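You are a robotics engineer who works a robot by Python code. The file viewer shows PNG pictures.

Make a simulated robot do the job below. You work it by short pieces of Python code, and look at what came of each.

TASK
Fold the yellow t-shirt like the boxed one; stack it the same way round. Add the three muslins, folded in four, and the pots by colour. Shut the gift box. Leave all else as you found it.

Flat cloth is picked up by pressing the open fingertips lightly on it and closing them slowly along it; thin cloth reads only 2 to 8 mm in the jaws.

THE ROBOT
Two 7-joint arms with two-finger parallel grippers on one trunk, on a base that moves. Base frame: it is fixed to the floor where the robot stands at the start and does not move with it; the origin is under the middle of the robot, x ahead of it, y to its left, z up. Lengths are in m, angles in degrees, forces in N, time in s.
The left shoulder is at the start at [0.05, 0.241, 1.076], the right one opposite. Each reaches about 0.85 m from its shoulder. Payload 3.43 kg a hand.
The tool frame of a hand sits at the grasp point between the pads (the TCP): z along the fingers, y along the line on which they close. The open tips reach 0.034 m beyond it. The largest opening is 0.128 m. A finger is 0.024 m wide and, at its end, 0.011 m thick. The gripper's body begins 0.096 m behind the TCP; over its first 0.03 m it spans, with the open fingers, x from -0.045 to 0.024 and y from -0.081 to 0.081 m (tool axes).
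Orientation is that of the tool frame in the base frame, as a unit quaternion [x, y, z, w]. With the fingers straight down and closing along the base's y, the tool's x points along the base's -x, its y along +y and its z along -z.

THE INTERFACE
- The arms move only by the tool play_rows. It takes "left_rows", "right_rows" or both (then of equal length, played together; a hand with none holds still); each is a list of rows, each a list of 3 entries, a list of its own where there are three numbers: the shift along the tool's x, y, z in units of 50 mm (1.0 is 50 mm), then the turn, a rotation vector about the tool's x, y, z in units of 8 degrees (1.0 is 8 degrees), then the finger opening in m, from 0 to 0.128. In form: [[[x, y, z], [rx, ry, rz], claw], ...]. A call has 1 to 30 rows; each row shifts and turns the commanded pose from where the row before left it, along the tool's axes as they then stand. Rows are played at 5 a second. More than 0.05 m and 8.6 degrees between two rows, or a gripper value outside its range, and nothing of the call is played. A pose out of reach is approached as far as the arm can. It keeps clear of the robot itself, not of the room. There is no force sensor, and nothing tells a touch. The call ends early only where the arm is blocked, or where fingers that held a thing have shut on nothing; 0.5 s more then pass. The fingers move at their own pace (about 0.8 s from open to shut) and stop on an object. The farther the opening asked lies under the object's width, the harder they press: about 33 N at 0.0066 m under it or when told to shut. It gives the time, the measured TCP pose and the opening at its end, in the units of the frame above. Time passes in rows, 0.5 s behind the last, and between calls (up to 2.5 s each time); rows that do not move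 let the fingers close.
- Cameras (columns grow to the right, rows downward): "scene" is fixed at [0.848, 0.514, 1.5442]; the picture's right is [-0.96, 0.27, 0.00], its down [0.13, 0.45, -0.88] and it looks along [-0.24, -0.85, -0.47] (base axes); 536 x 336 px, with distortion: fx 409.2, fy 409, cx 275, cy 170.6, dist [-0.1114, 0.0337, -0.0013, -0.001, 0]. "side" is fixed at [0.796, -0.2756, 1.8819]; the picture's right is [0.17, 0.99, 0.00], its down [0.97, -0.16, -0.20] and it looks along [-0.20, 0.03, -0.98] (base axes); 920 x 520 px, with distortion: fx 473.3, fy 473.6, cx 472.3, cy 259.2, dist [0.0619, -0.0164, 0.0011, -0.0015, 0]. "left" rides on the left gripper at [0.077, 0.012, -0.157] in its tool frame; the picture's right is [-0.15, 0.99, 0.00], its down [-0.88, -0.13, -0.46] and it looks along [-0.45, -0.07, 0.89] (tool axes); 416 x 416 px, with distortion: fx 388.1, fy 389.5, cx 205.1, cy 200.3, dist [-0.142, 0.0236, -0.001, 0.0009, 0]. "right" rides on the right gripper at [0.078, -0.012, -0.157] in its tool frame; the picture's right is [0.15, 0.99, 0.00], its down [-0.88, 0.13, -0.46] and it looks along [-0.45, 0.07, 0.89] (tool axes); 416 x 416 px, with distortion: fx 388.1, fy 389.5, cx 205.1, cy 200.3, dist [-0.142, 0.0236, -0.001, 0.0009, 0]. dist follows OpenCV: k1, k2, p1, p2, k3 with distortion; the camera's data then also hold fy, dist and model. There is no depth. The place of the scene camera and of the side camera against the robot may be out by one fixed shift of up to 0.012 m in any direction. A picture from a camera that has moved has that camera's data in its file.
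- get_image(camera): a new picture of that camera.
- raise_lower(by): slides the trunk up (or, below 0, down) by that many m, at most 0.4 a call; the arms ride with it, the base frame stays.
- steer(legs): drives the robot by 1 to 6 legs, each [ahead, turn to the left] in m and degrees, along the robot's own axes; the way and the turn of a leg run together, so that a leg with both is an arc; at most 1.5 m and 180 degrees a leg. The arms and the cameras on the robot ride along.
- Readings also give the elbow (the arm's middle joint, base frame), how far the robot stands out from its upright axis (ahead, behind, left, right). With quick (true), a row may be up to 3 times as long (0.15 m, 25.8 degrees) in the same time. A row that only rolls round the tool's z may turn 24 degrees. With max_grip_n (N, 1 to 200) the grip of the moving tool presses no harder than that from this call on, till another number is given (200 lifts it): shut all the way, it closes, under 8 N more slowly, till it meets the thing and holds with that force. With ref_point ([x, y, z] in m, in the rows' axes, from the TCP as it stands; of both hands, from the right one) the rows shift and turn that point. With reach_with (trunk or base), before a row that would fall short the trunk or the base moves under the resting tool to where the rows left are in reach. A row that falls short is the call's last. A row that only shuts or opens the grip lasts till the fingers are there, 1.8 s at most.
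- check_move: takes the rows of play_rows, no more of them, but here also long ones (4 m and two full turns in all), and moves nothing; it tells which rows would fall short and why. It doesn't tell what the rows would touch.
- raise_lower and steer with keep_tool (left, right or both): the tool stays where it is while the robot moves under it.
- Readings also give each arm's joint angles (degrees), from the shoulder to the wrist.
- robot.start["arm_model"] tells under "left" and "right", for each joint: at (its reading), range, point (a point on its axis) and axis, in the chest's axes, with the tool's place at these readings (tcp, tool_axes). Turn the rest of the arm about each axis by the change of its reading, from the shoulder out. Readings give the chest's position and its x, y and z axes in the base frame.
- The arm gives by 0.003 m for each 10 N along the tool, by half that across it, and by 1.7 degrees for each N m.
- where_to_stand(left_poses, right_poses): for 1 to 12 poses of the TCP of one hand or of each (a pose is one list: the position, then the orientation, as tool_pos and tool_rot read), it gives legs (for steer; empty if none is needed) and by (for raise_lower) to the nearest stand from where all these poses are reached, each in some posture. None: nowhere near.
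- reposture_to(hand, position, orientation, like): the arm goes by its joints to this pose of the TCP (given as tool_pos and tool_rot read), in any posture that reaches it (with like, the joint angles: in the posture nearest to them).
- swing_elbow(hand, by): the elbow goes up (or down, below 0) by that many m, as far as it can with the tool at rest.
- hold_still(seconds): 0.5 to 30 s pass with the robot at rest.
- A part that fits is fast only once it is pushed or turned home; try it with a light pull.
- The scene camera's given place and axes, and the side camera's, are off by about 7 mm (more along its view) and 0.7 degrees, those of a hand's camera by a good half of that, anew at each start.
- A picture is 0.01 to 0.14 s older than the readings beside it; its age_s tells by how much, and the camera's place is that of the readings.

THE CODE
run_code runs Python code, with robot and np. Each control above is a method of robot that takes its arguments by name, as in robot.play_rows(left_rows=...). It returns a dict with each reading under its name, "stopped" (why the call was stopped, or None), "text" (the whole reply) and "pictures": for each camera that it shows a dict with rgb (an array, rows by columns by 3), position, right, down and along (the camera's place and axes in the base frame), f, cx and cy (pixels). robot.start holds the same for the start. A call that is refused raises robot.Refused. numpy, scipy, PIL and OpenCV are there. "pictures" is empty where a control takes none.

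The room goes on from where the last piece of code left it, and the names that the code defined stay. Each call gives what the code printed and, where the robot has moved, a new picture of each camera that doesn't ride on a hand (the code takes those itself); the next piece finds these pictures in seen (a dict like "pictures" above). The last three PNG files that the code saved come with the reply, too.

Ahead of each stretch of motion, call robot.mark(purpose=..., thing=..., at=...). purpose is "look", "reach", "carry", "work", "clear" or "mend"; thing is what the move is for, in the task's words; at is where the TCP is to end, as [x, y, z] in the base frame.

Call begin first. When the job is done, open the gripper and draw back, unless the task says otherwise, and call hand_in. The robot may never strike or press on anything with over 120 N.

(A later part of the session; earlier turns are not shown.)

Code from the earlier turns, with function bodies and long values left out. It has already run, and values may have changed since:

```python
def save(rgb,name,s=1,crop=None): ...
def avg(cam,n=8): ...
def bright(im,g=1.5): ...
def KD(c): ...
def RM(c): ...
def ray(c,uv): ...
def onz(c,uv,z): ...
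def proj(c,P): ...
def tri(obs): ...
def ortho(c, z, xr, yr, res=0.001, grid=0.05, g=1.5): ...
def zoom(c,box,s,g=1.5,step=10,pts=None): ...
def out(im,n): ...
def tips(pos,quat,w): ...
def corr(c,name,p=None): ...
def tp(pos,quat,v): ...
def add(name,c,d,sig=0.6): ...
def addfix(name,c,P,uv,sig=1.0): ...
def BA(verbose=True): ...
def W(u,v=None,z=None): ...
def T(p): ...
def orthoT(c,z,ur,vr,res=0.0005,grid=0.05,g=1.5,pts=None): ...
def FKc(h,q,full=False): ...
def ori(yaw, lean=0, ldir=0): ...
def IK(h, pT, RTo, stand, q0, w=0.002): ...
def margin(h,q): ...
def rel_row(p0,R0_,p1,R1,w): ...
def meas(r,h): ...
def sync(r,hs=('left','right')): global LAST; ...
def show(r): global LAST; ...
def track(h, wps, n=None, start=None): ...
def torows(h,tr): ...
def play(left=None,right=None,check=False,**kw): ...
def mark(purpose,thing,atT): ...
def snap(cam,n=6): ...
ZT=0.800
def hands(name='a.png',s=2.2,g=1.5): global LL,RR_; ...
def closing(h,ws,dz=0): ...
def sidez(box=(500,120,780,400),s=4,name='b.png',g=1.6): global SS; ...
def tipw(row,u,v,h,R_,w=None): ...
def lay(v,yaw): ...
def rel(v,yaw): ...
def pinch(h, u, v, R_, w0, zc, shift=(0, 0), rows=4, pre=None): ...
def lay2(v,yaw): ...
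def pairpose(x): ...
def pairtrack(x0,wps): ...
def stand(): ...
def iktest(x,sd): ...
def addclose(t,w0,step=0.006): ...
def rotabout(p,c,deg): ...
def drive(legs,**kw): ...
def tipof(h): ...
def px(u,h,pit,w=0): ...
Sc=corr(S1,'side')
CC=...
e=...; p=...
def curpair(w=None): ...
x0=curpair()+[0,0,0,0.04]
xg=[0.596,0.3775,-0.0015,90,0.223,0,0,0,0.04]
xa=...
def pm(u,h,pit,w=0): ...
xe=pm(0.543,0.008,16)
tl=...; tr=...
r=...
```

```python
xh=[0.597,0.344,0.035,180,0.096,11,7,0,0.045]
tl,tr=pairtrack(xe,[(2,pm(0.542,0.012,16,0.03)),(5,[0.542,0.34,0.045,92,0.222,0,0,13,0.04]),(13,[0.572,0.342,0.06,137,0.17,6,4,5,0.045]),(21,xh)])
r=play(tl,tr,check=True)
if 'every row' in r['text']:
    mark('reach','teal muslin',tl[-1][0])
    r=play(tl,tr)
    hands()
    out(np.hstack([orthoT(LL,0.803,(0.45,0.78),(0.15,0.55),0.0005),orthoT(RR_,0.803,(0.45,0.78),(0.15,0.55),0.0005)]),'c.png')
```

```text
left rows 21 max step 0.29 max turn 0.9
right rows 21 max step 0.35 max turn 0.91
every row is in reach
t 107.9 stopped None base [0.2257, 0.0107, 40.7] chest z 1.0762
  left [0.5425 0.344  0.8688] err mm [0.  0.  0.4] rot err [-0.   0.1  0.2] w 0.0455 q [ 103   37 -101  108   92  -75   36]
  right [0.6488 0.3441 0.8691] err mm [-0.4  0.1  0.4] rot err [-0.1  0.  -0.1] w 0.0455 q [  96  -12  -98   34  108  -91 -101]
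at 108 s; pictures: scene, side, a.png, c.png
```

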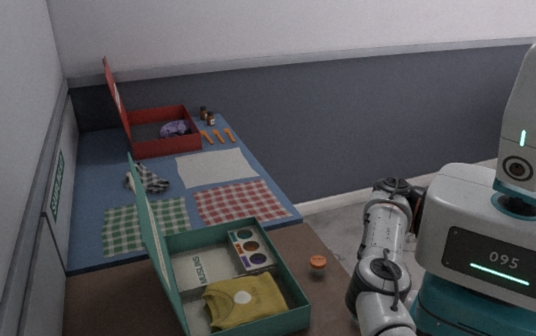

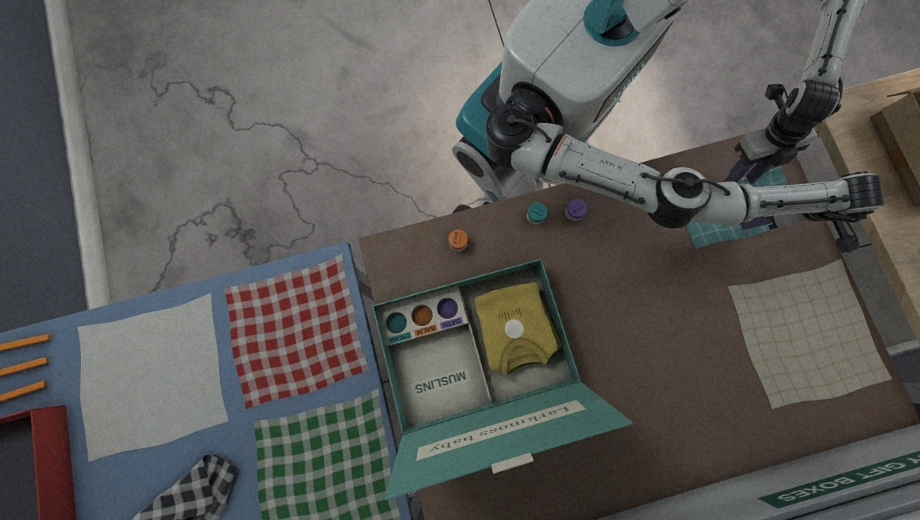

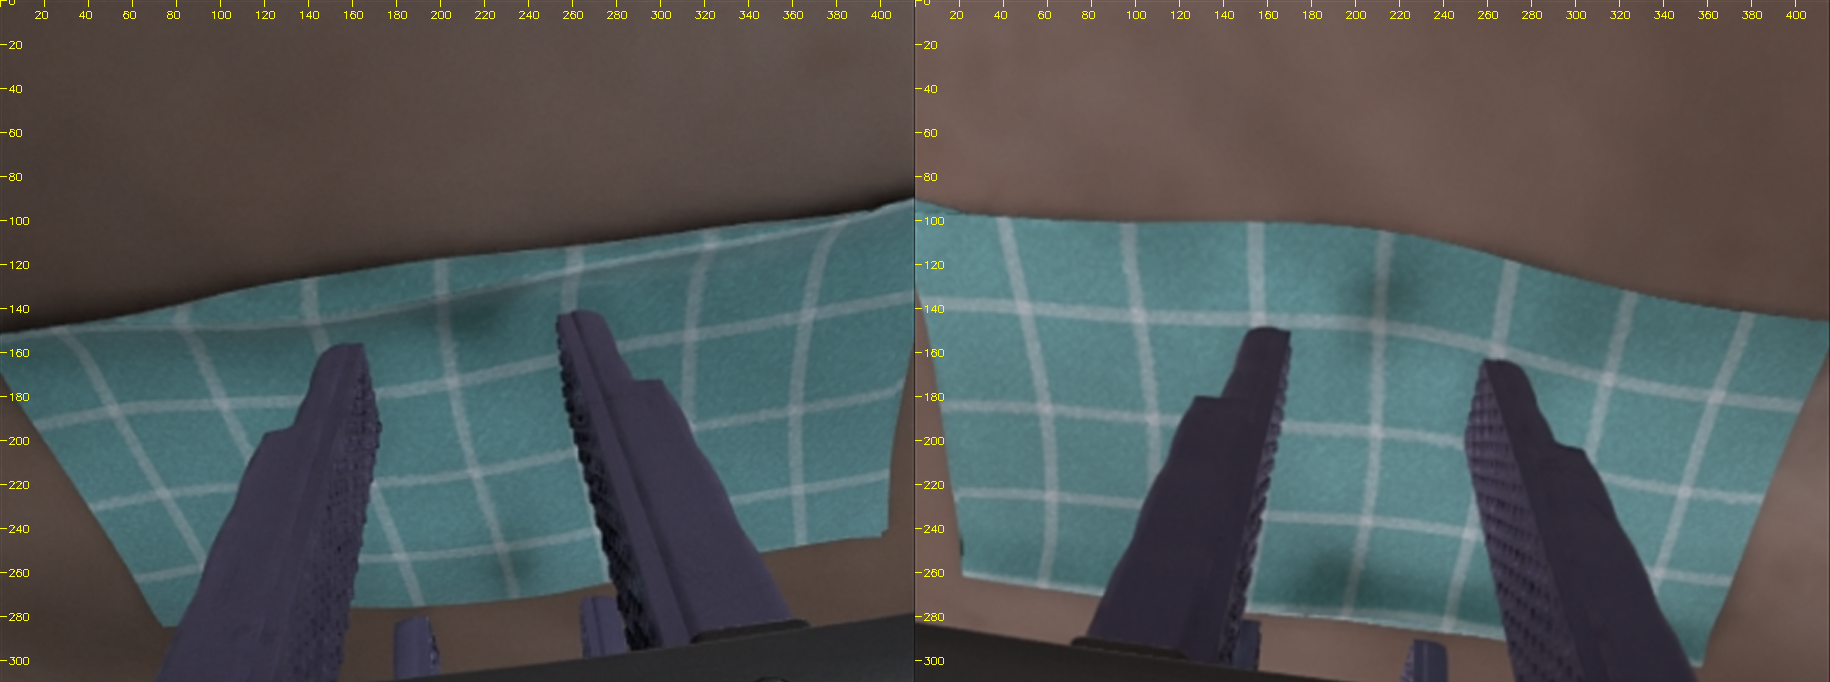

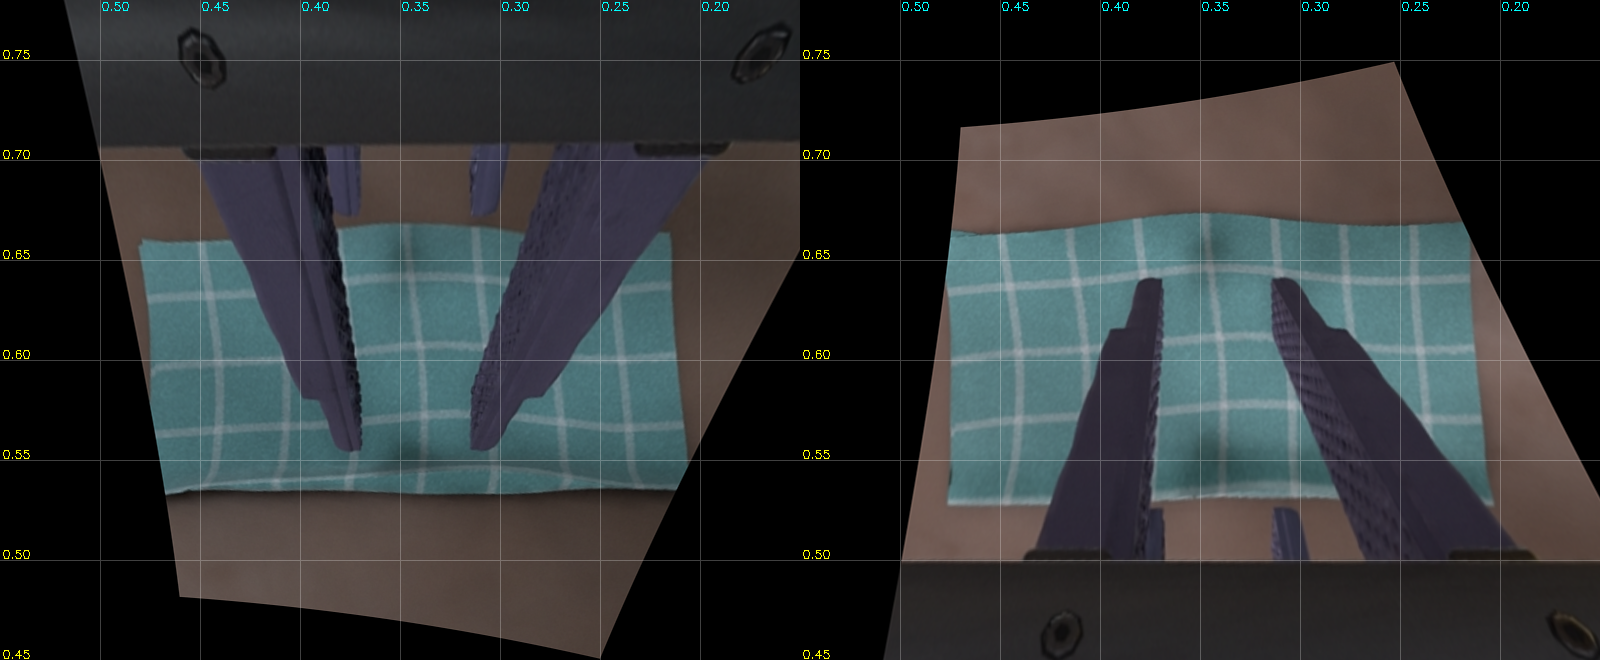

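```python
Sst=(0.233,-0.193,-12,1.076)
for x in([0.76,-0.438,0.21,90,0.097,10,8,16,0],[0.848,-0.438,0.125,90,0.097,10,8,22,0],[0.736,-0.438,0.012,90,0.097,10,8,8,0]):
    print(x);iktest(x,Sst)
def prepose(x,s_to,s_from):
    rel=rotabout(x[:2],s_to,-s_to[2])-np.array(s_to[:2]);c=rotabout(rel+np.array(s_from[:2]),s_from,s_from[2])
    y=list(x);y[0],y[1]=c;y[3]=x[3]-s_to[2]+s_from[2];return y
xg=[0.6005,0.3435,0.0008,183,0.097,11,7,0,0.05]
xcar=prepose([0.76,-0.438,0.21,90,0.097,10,8,16,0],Sst,stand());print(xcar)
tl,tr=pairtrack(xh,[(5,xg)])
mark('reach','teal muslin',tl[-1][0])
r=play(addclose(tl,0.05),addclose(tr,0.05))
hands('c.png')
if min(r['left_gripper_width'],r['right_gripper_width'])>0.0025:
    xg[8]=0
    tl,tr=pairtrack(xg,[(5,[0.603,0.338,0.08,183,0.097,11,7,1,0]),(9,[0.625,0.315,0.15,175,0.097,11,7,4,0]),(18,xcar)])
    r=play(tl,tr,check=True)
    if 'every row' in r['text']:
        mark('carry','teal muslin',tl[-1][0])
        r=play(tl,tr)
        hands();sidez((620,140,920,440),4)
```

```text
[0.76, -0.438, 0.21, 90, 0.097, 10, 8, 16, 0]
   left [116.  -3. -94.  59. 103. -85. -16.] 0.0 m 20 [ 0.6  -0.06  1.21]
   right [117.  37. -97.  78. 108. -85. -61.] 0.0 m 30 [ 0.43 -0.65  1.19]
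[0.848, -0.438, 0.125, 90, 0.097, 10, 8, 22, 0]
   left [102.  -5. -93.  51.  86. -77. -23.] 0.0 m 18 [ 0.62 -0.07  1.14]
   right [100.  30. -90.  67.  94. -75. -66.] 0.0 m 40 [ 0.47 -0.63  1.13]
[0.736, -0.438, 0.012, 90, 0.097, 10, 8, 8, 0]
   left [ 93.   0. -94.  69.  88. -76.  -9.] 0.0 m 23 [ 0.63 -0.05  1.09]
   right [ 93.  40. -94.  86.  95. -77. -58.] 0.0 m 38 [ 0.44 -0.67  1.09]
[np.float64(0.7660150479632248), np.float64(0.1998873832101603), 0.21, 136.5, 0.097, 10, 8, 16, 0]
t 118.4 stopped None base [0.2257, 0.0107, 40.7] chest z 1.0762
  left [0.5462 0.3406 0.837 ] err mm [ 0.6 -0.   2.8] rot err [-0.2 -0.2  0.1] w 0.0028 q [  99   36 -103  108   88  -72   41]
  right [0.6522 0.3462 0.8356] err mm [-0.9 -0.1  1.1] rot err [-0.  -0.2  0.1] w 0.0084 q [  92  -13  -99   30  105  -89 -106]
left rows 18 max step 0.55 max turn 0.76
right rows 18 max step 0.62 max turn 0.76
every row is in reach
t 122.4 stopped None base [0.2257, 0.0107, 40.7] chest z 1.0772
  left [0.7201 0.2301 1.0424] err mm [-0.1 -0.6  0.2] rot err [0. 0. 0.] w 0.0028 q [113  -3 -89  60  97 -88 -16]
  right [0.7979 0.1561 1.0426] err mm [-0.3 -0.4  0.2] rot err [-0.1  0.   0.1] w 0.0024 q [117  37 -98  78 109 -85 -61]
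at 123 s; pictures: scene, side, c.png, a.png, b.png
```

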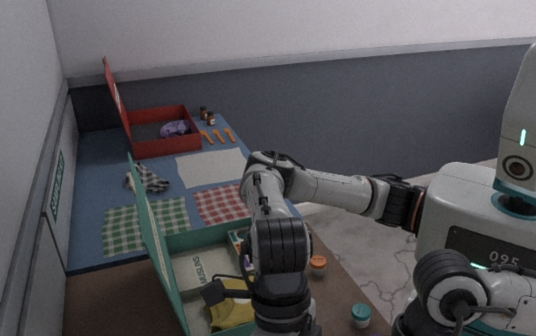

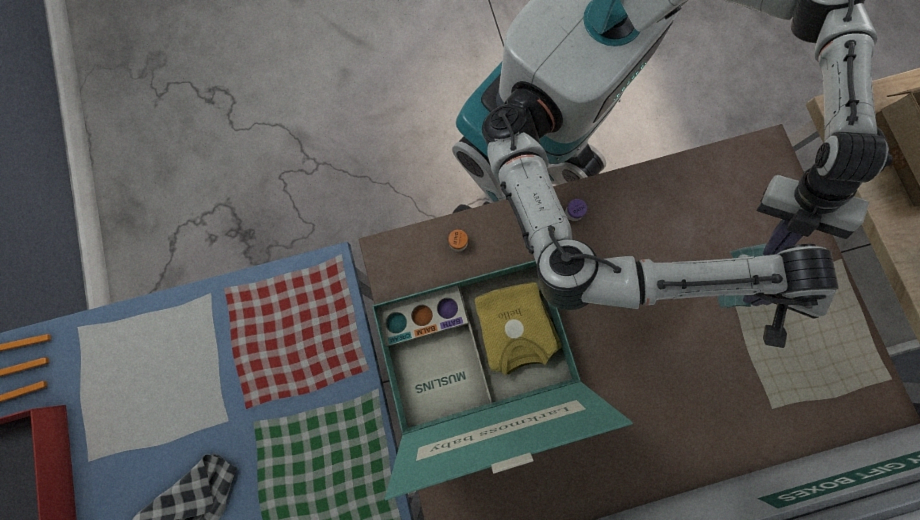

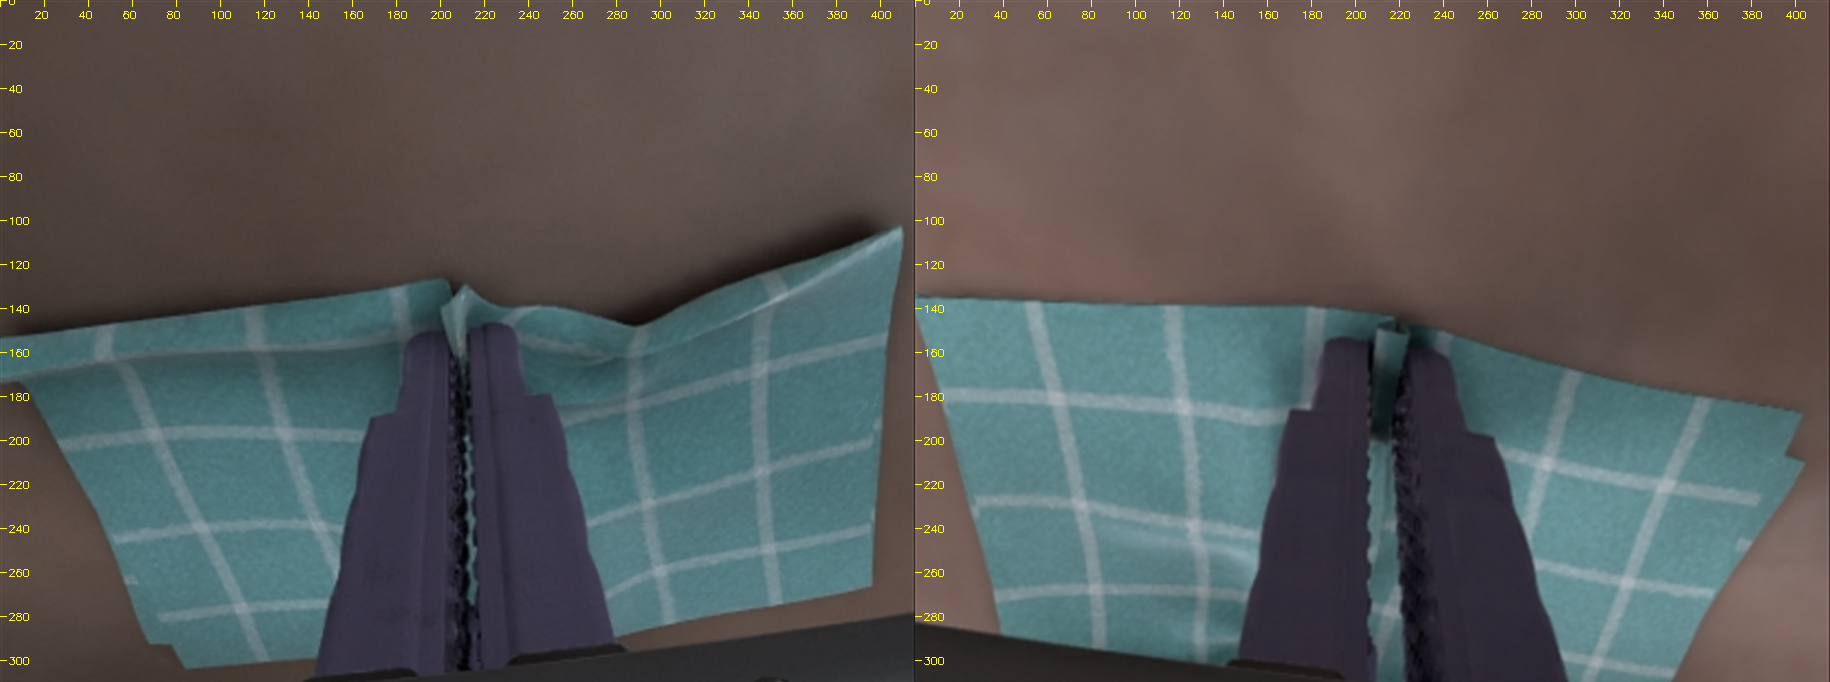

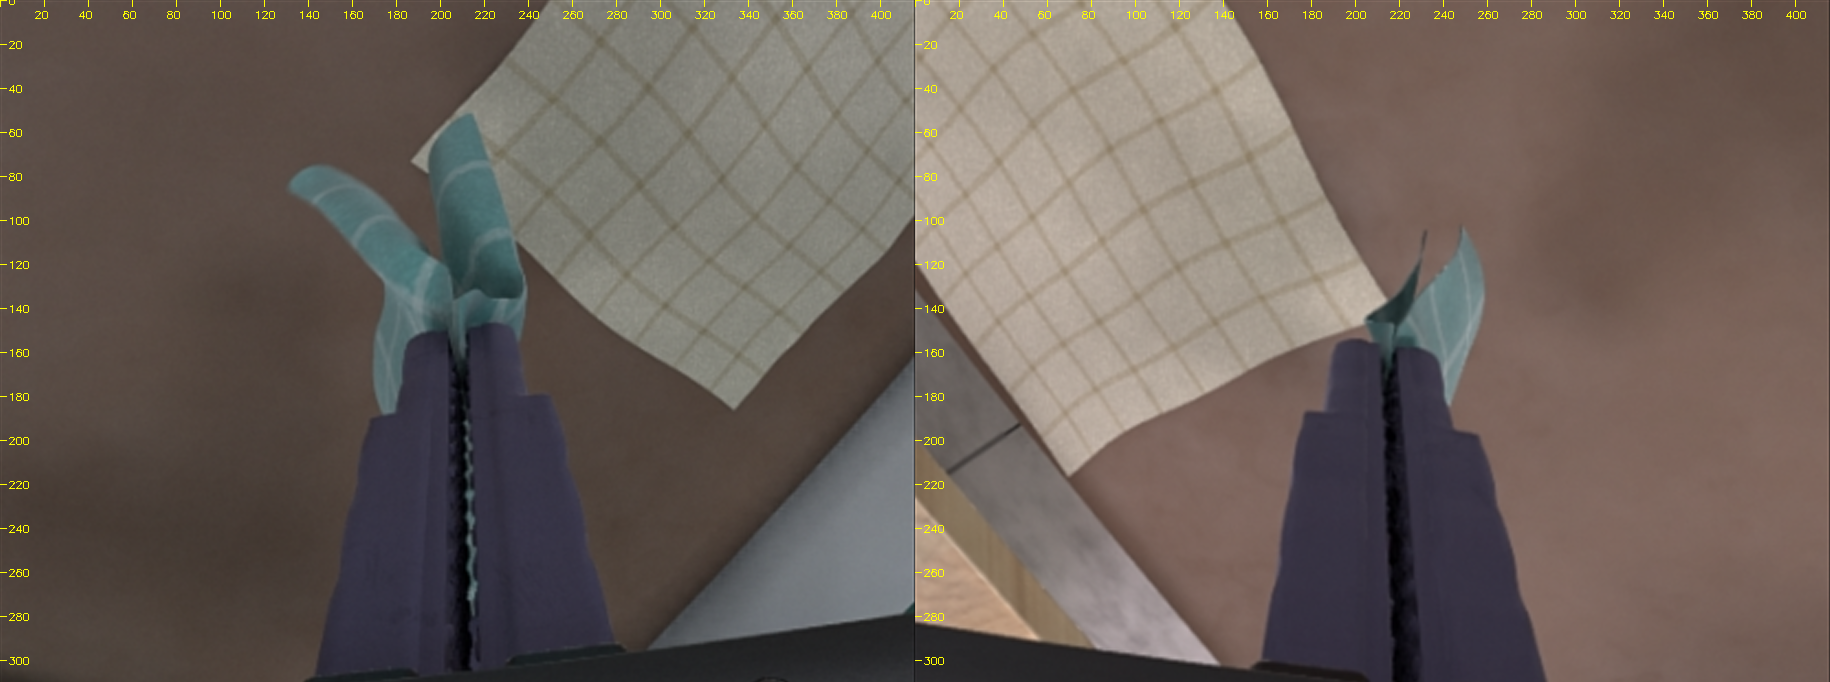

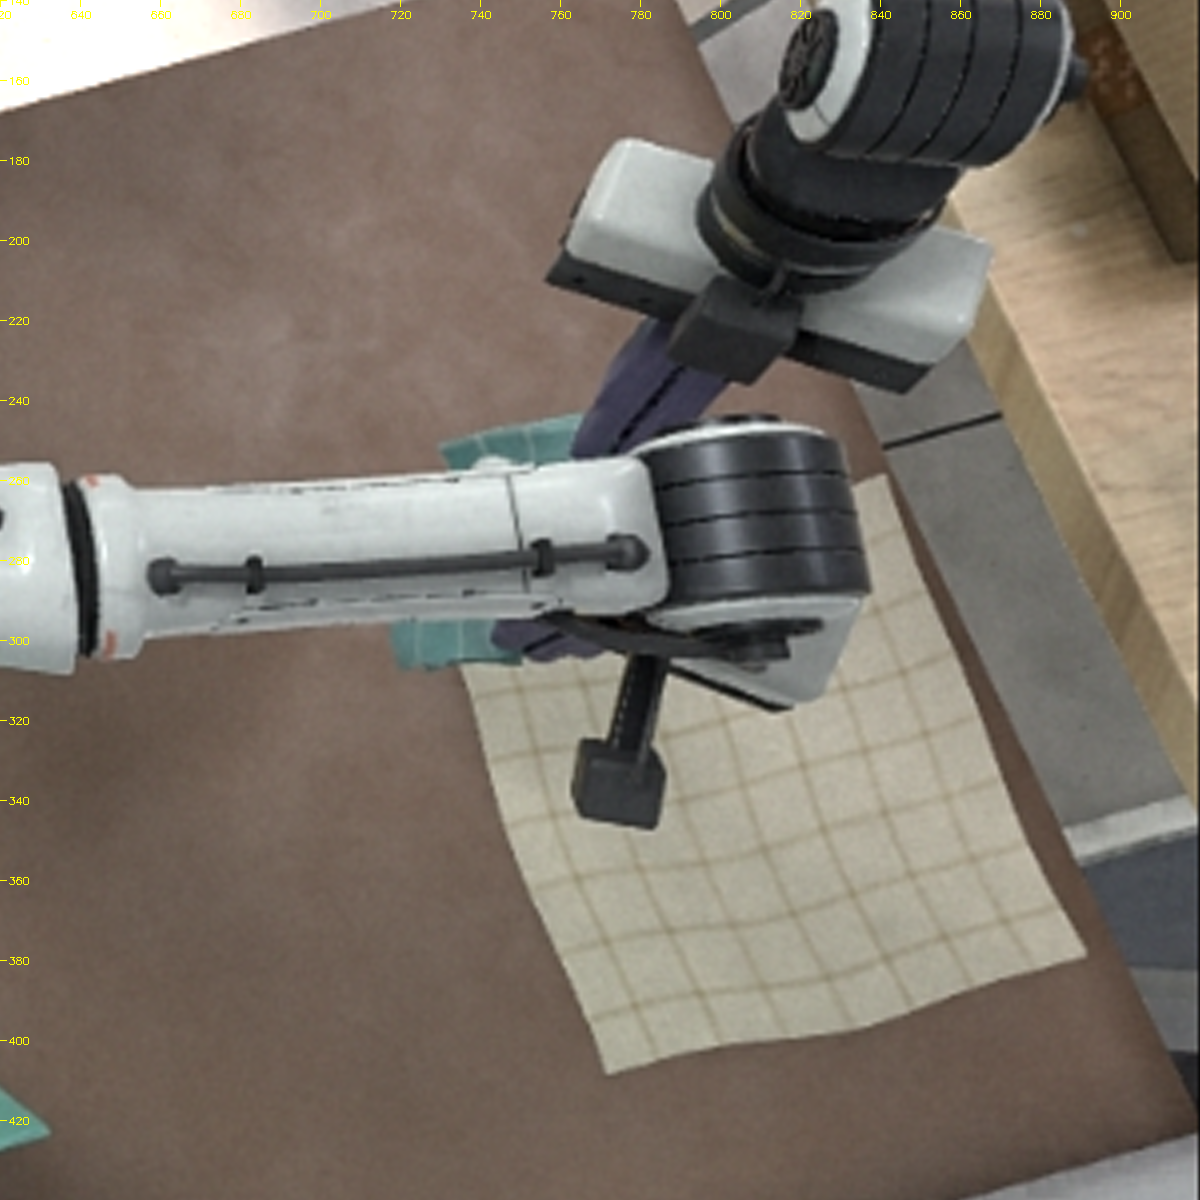

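```python
LL=snap('left',16);RR_=snap('right',16)
out(np.hstack([zoom(LL,(120,40,270,210),6,2.0),zoom(RR_,(170,60,320,230),6,2.0)]),'a.png')
```

```text
at 123 s; pictures: a.png
```

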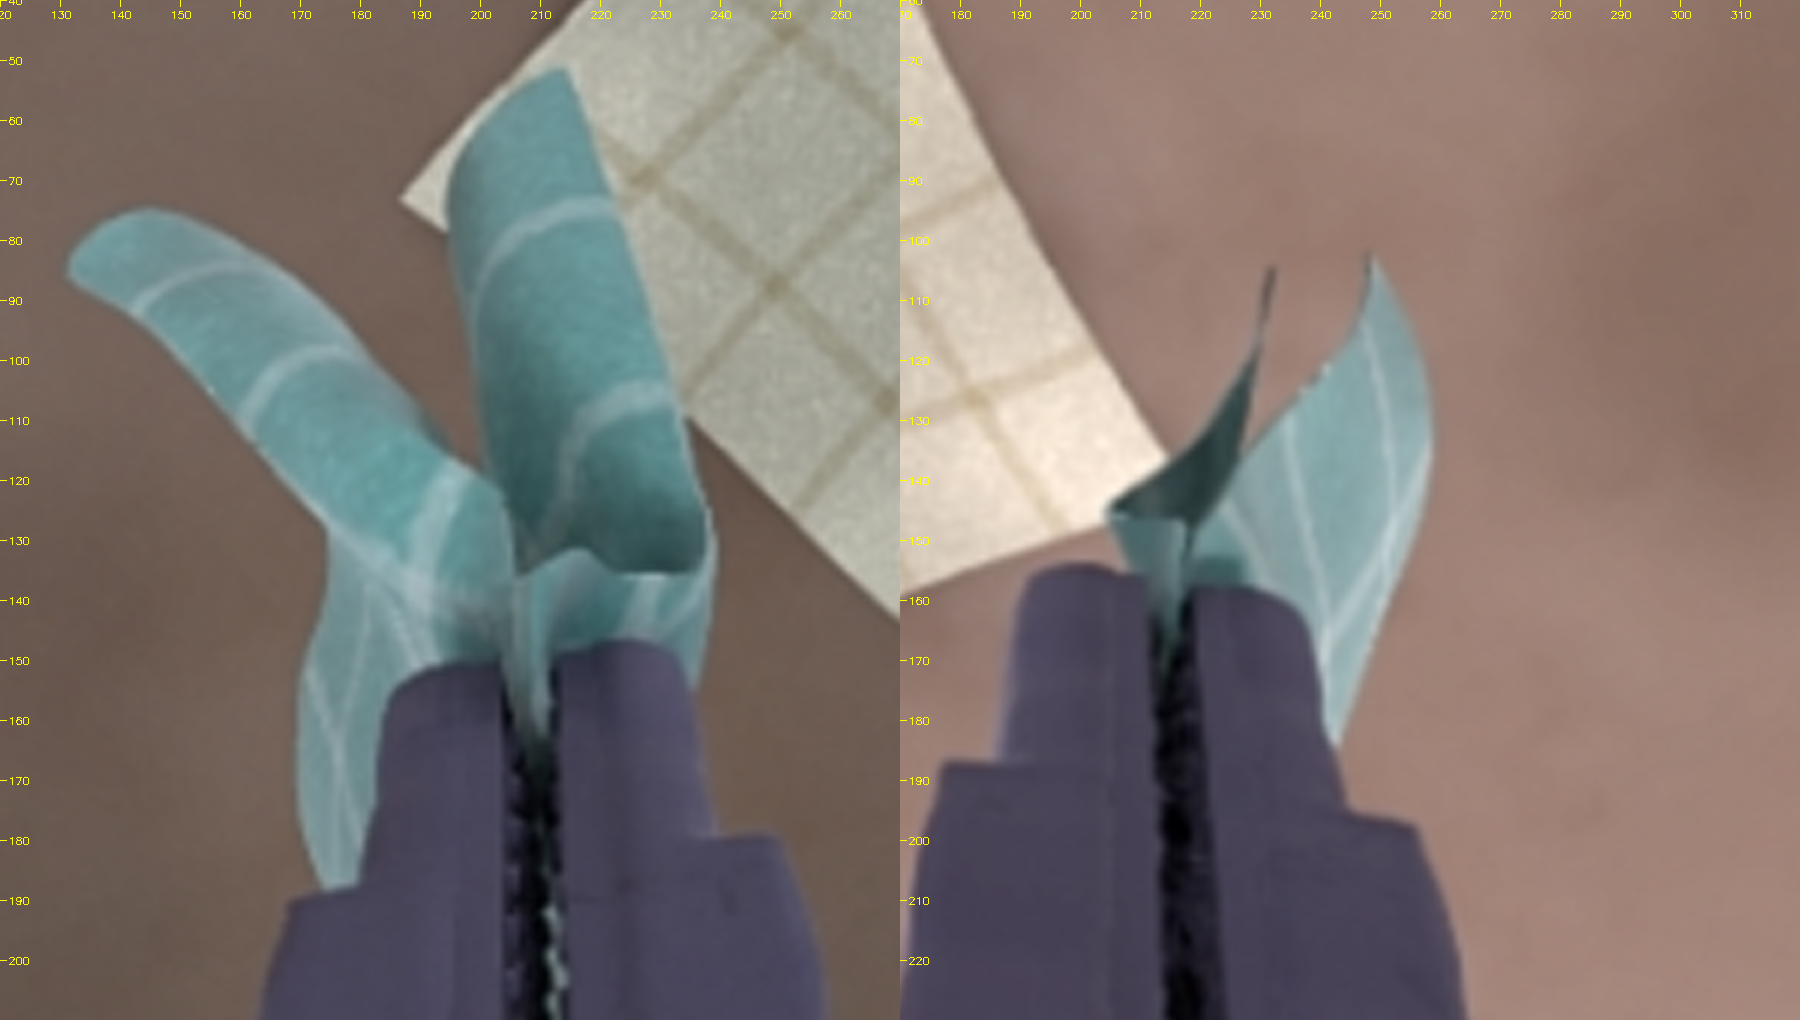

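```python
mark('carry','teal muslin',(0.75,-0.438,1.042))
r=drive([[-0.24,0],[0,-46.5]])
print(stand(),tipof('left'),tipof('right'))
hands();SS=snap('side',10);CC=snap('scene',12)
c=proj(SS,W((tipof('left')+tipof('right'))/2));out(zoom(SS,(int(c[0])-70,int(c[1])-50,int(c[0])+70,int(c[1])+70),8,1.8),'b.png')
c=proj(CC,W((tipof('left')+tipof('right'))/2));out(zoom(CC,(int(c[0])-50,int(c[1])-30,int(c[0])+50,int(c[1])+80),10,1.8),'c.png')
```

```text
t 127.2 stopped None base [0.0451, -0.1447, -6.1] chest z 1.0773
  left [ 0.5469 -0.339   1.042 ] err mm [0. 0. 0.] rot err [0. 0. 0.] w 0.0028 q [113  -3 -89  60  97 -88 -16]
  right [ 0.5468 -0.4463  1.0417] err mm [0. 0. 0.] rot err [0. 0. 0.] w 0.0024 q [117  37 -98  78 108 -85 -61]
(np.float64(0.029208701704489918), np.float64(-0.14872441542913564), -12.3, 1.0773) [ 0.5561 -0.3449  1.0098] [ 0.556  -0.4416  1.0093]
at 128 s; pictures: scene, side, a.png, b.png, c.png
```

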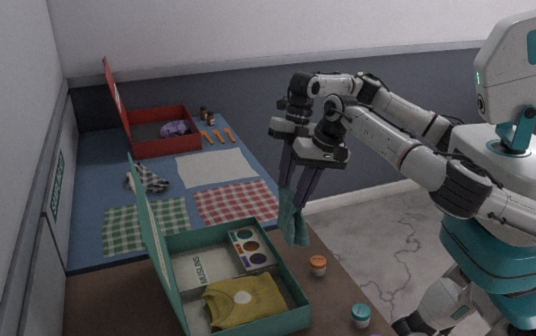

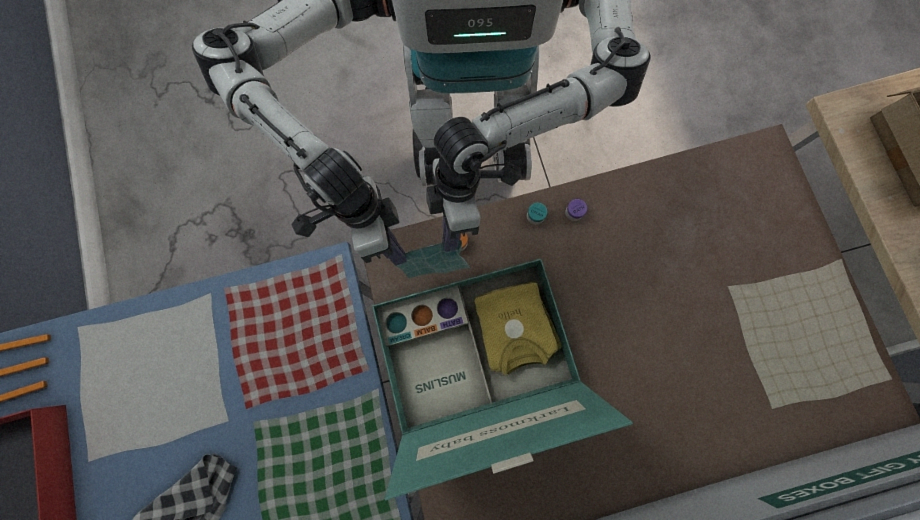

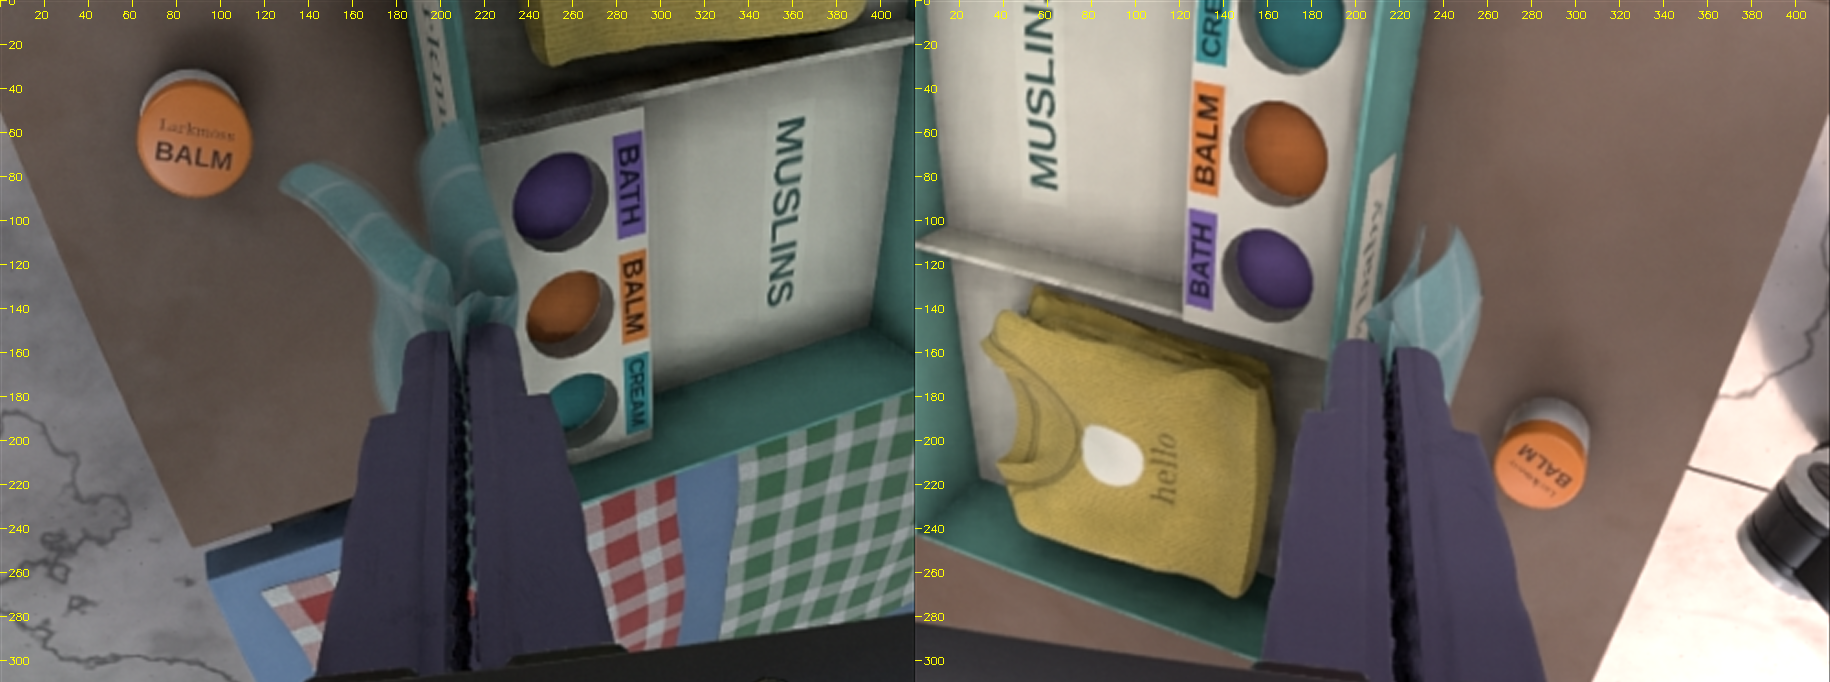

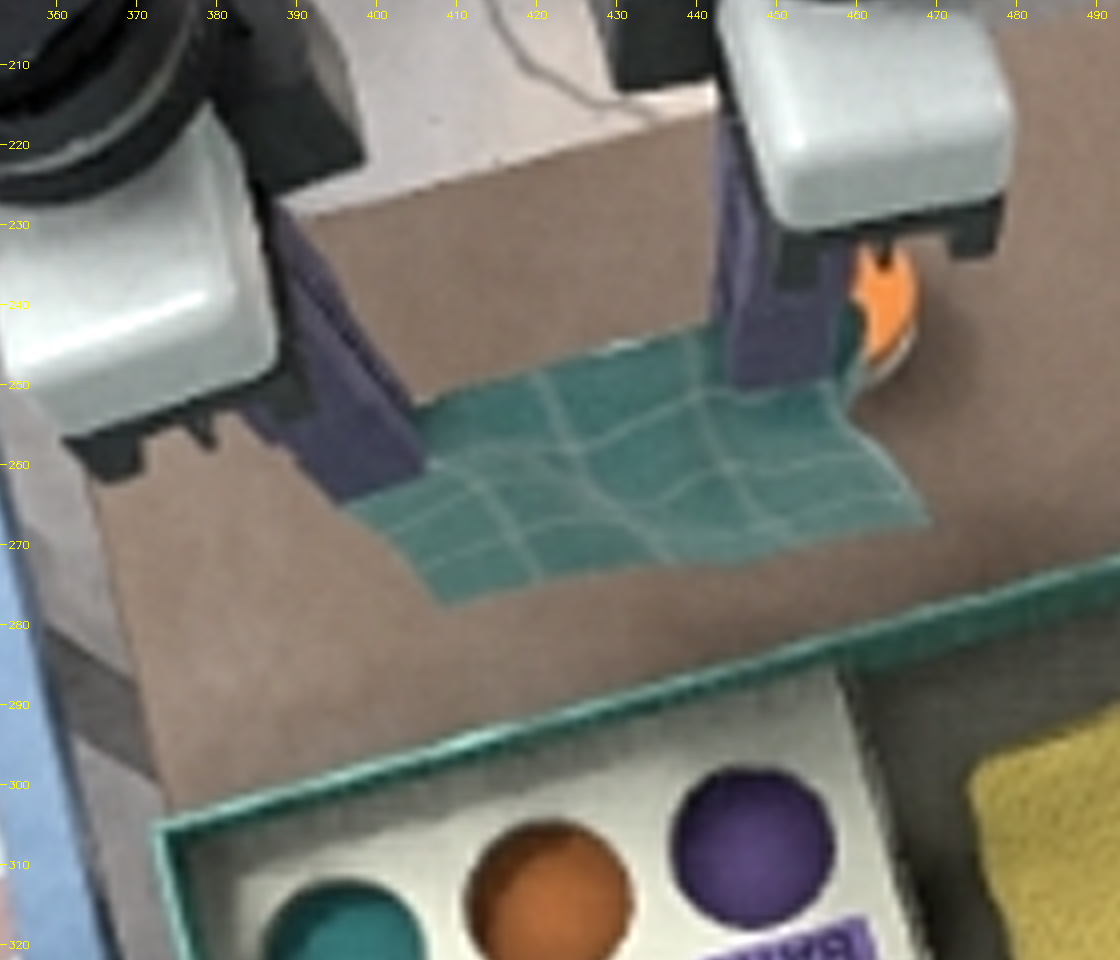

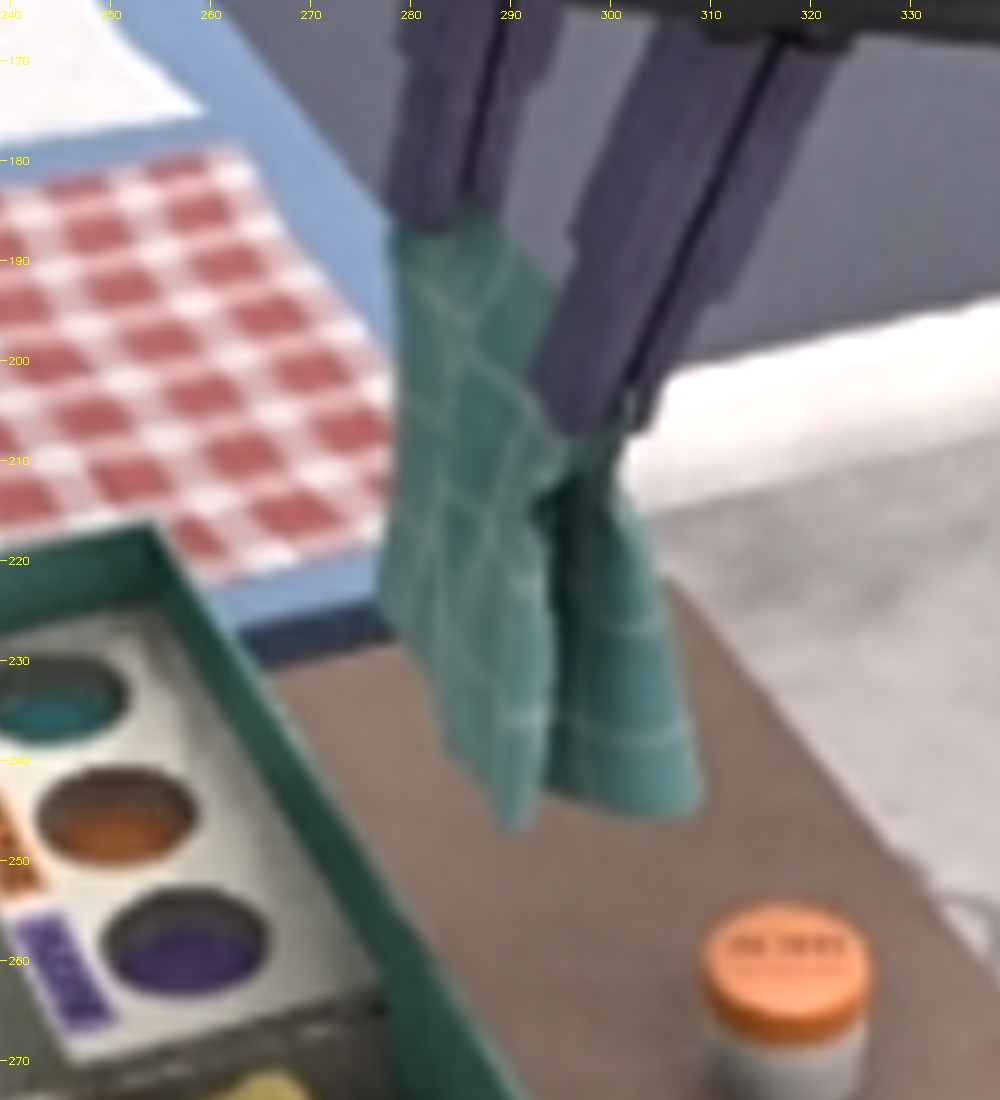

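```python
r=drive([[0.208,0]])
x0=curpair()+[10,8,16,0];print(x0,stand())
def pb(u,h,pit,w=0,v=-0.438,sep=0.097): return [u,v,h,90,sep,10,8,pit,w]
def laybox(x0,dh=0,**k):
    xe=pb(0.734,0.011+dh,8,**k)
    return pairtrack(x0,[(6,pb(0.845,0.148+dh,24,**k)),(9,pb(0.856,0.113+dh,25,**k)),(12,pb(0.820,0.105+dh,21,**k)),(15,pb(0.783,0.084+dh,17,**k)),(18,pb(0.750,0.048+dh,12,**k)),(20,pb(0.736,0.024+dh,9,**k)),(22,xe)]),xe
(tl,tr),xe=laybox(x0)
r=play(tl,tr,check=True)
if 'every row' in r['text']:
    mark('carry','teal muslin',tl[-1][0])
    r=play(tl,tr)
    hands();sidez((350,260,550,460),6)
    CC=snap('scene');out(zoom(CC,(130,150,400,336),5,2.0,20),'c.png')
```

```text
t 129.9 stopped None base [0.2528, -0.1627, -6.0] chest z 1.0773
  left [ 0.7521 -0.3826  1.0408] err mm [0. 0. 0.] rot err [0. 0. 0.] w 0.0028 q [113  -3 -89  59  97 -88 -16]
  right [ 0.7519 -0.4899  1.0406] err mm [0. 0. 0.] rot err [0. 0. 0.] w 0.0024 q [117  36 -98  78 108 -85 -61]
[np.float64(0.7611295533524446), np.float64(-0.4368314750743151), np.float64(0.2083858149532658), np.float64(89.85886342229027), np.float64(0.09675788530573952), 10, 8, 16, 0] (np.float64(0.23374986851883145), np.float64(-0.1890505989607783), -12.2, 1.0773)
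left rows 22 max step 0.46 max turn 0.23
right rows 22 max step 0.46 max turn 0.23
every row is in reach
t 135.0 stopped None base [0.253, -0.1627, -6.0] chest z 1.0768
  left [ 0.7274 -0.3848  0.8474] err mm [-1.9 -1.2  3.2] rot err [-0.1 -0.1  0.2] w 0.0032 q [ 95   0 -97  69  90 -74  -8]
  right [ 0.7284 -0.4913  0.8464] err mm [-0.9 -0.1  2.1] rot err [-0.1 -0.1  0.1] w 0.0024 q [ 101   40 -106   86  101  -71  -58]
at 135 s; pictures: scene, side, a.png, b.png, c.png
```

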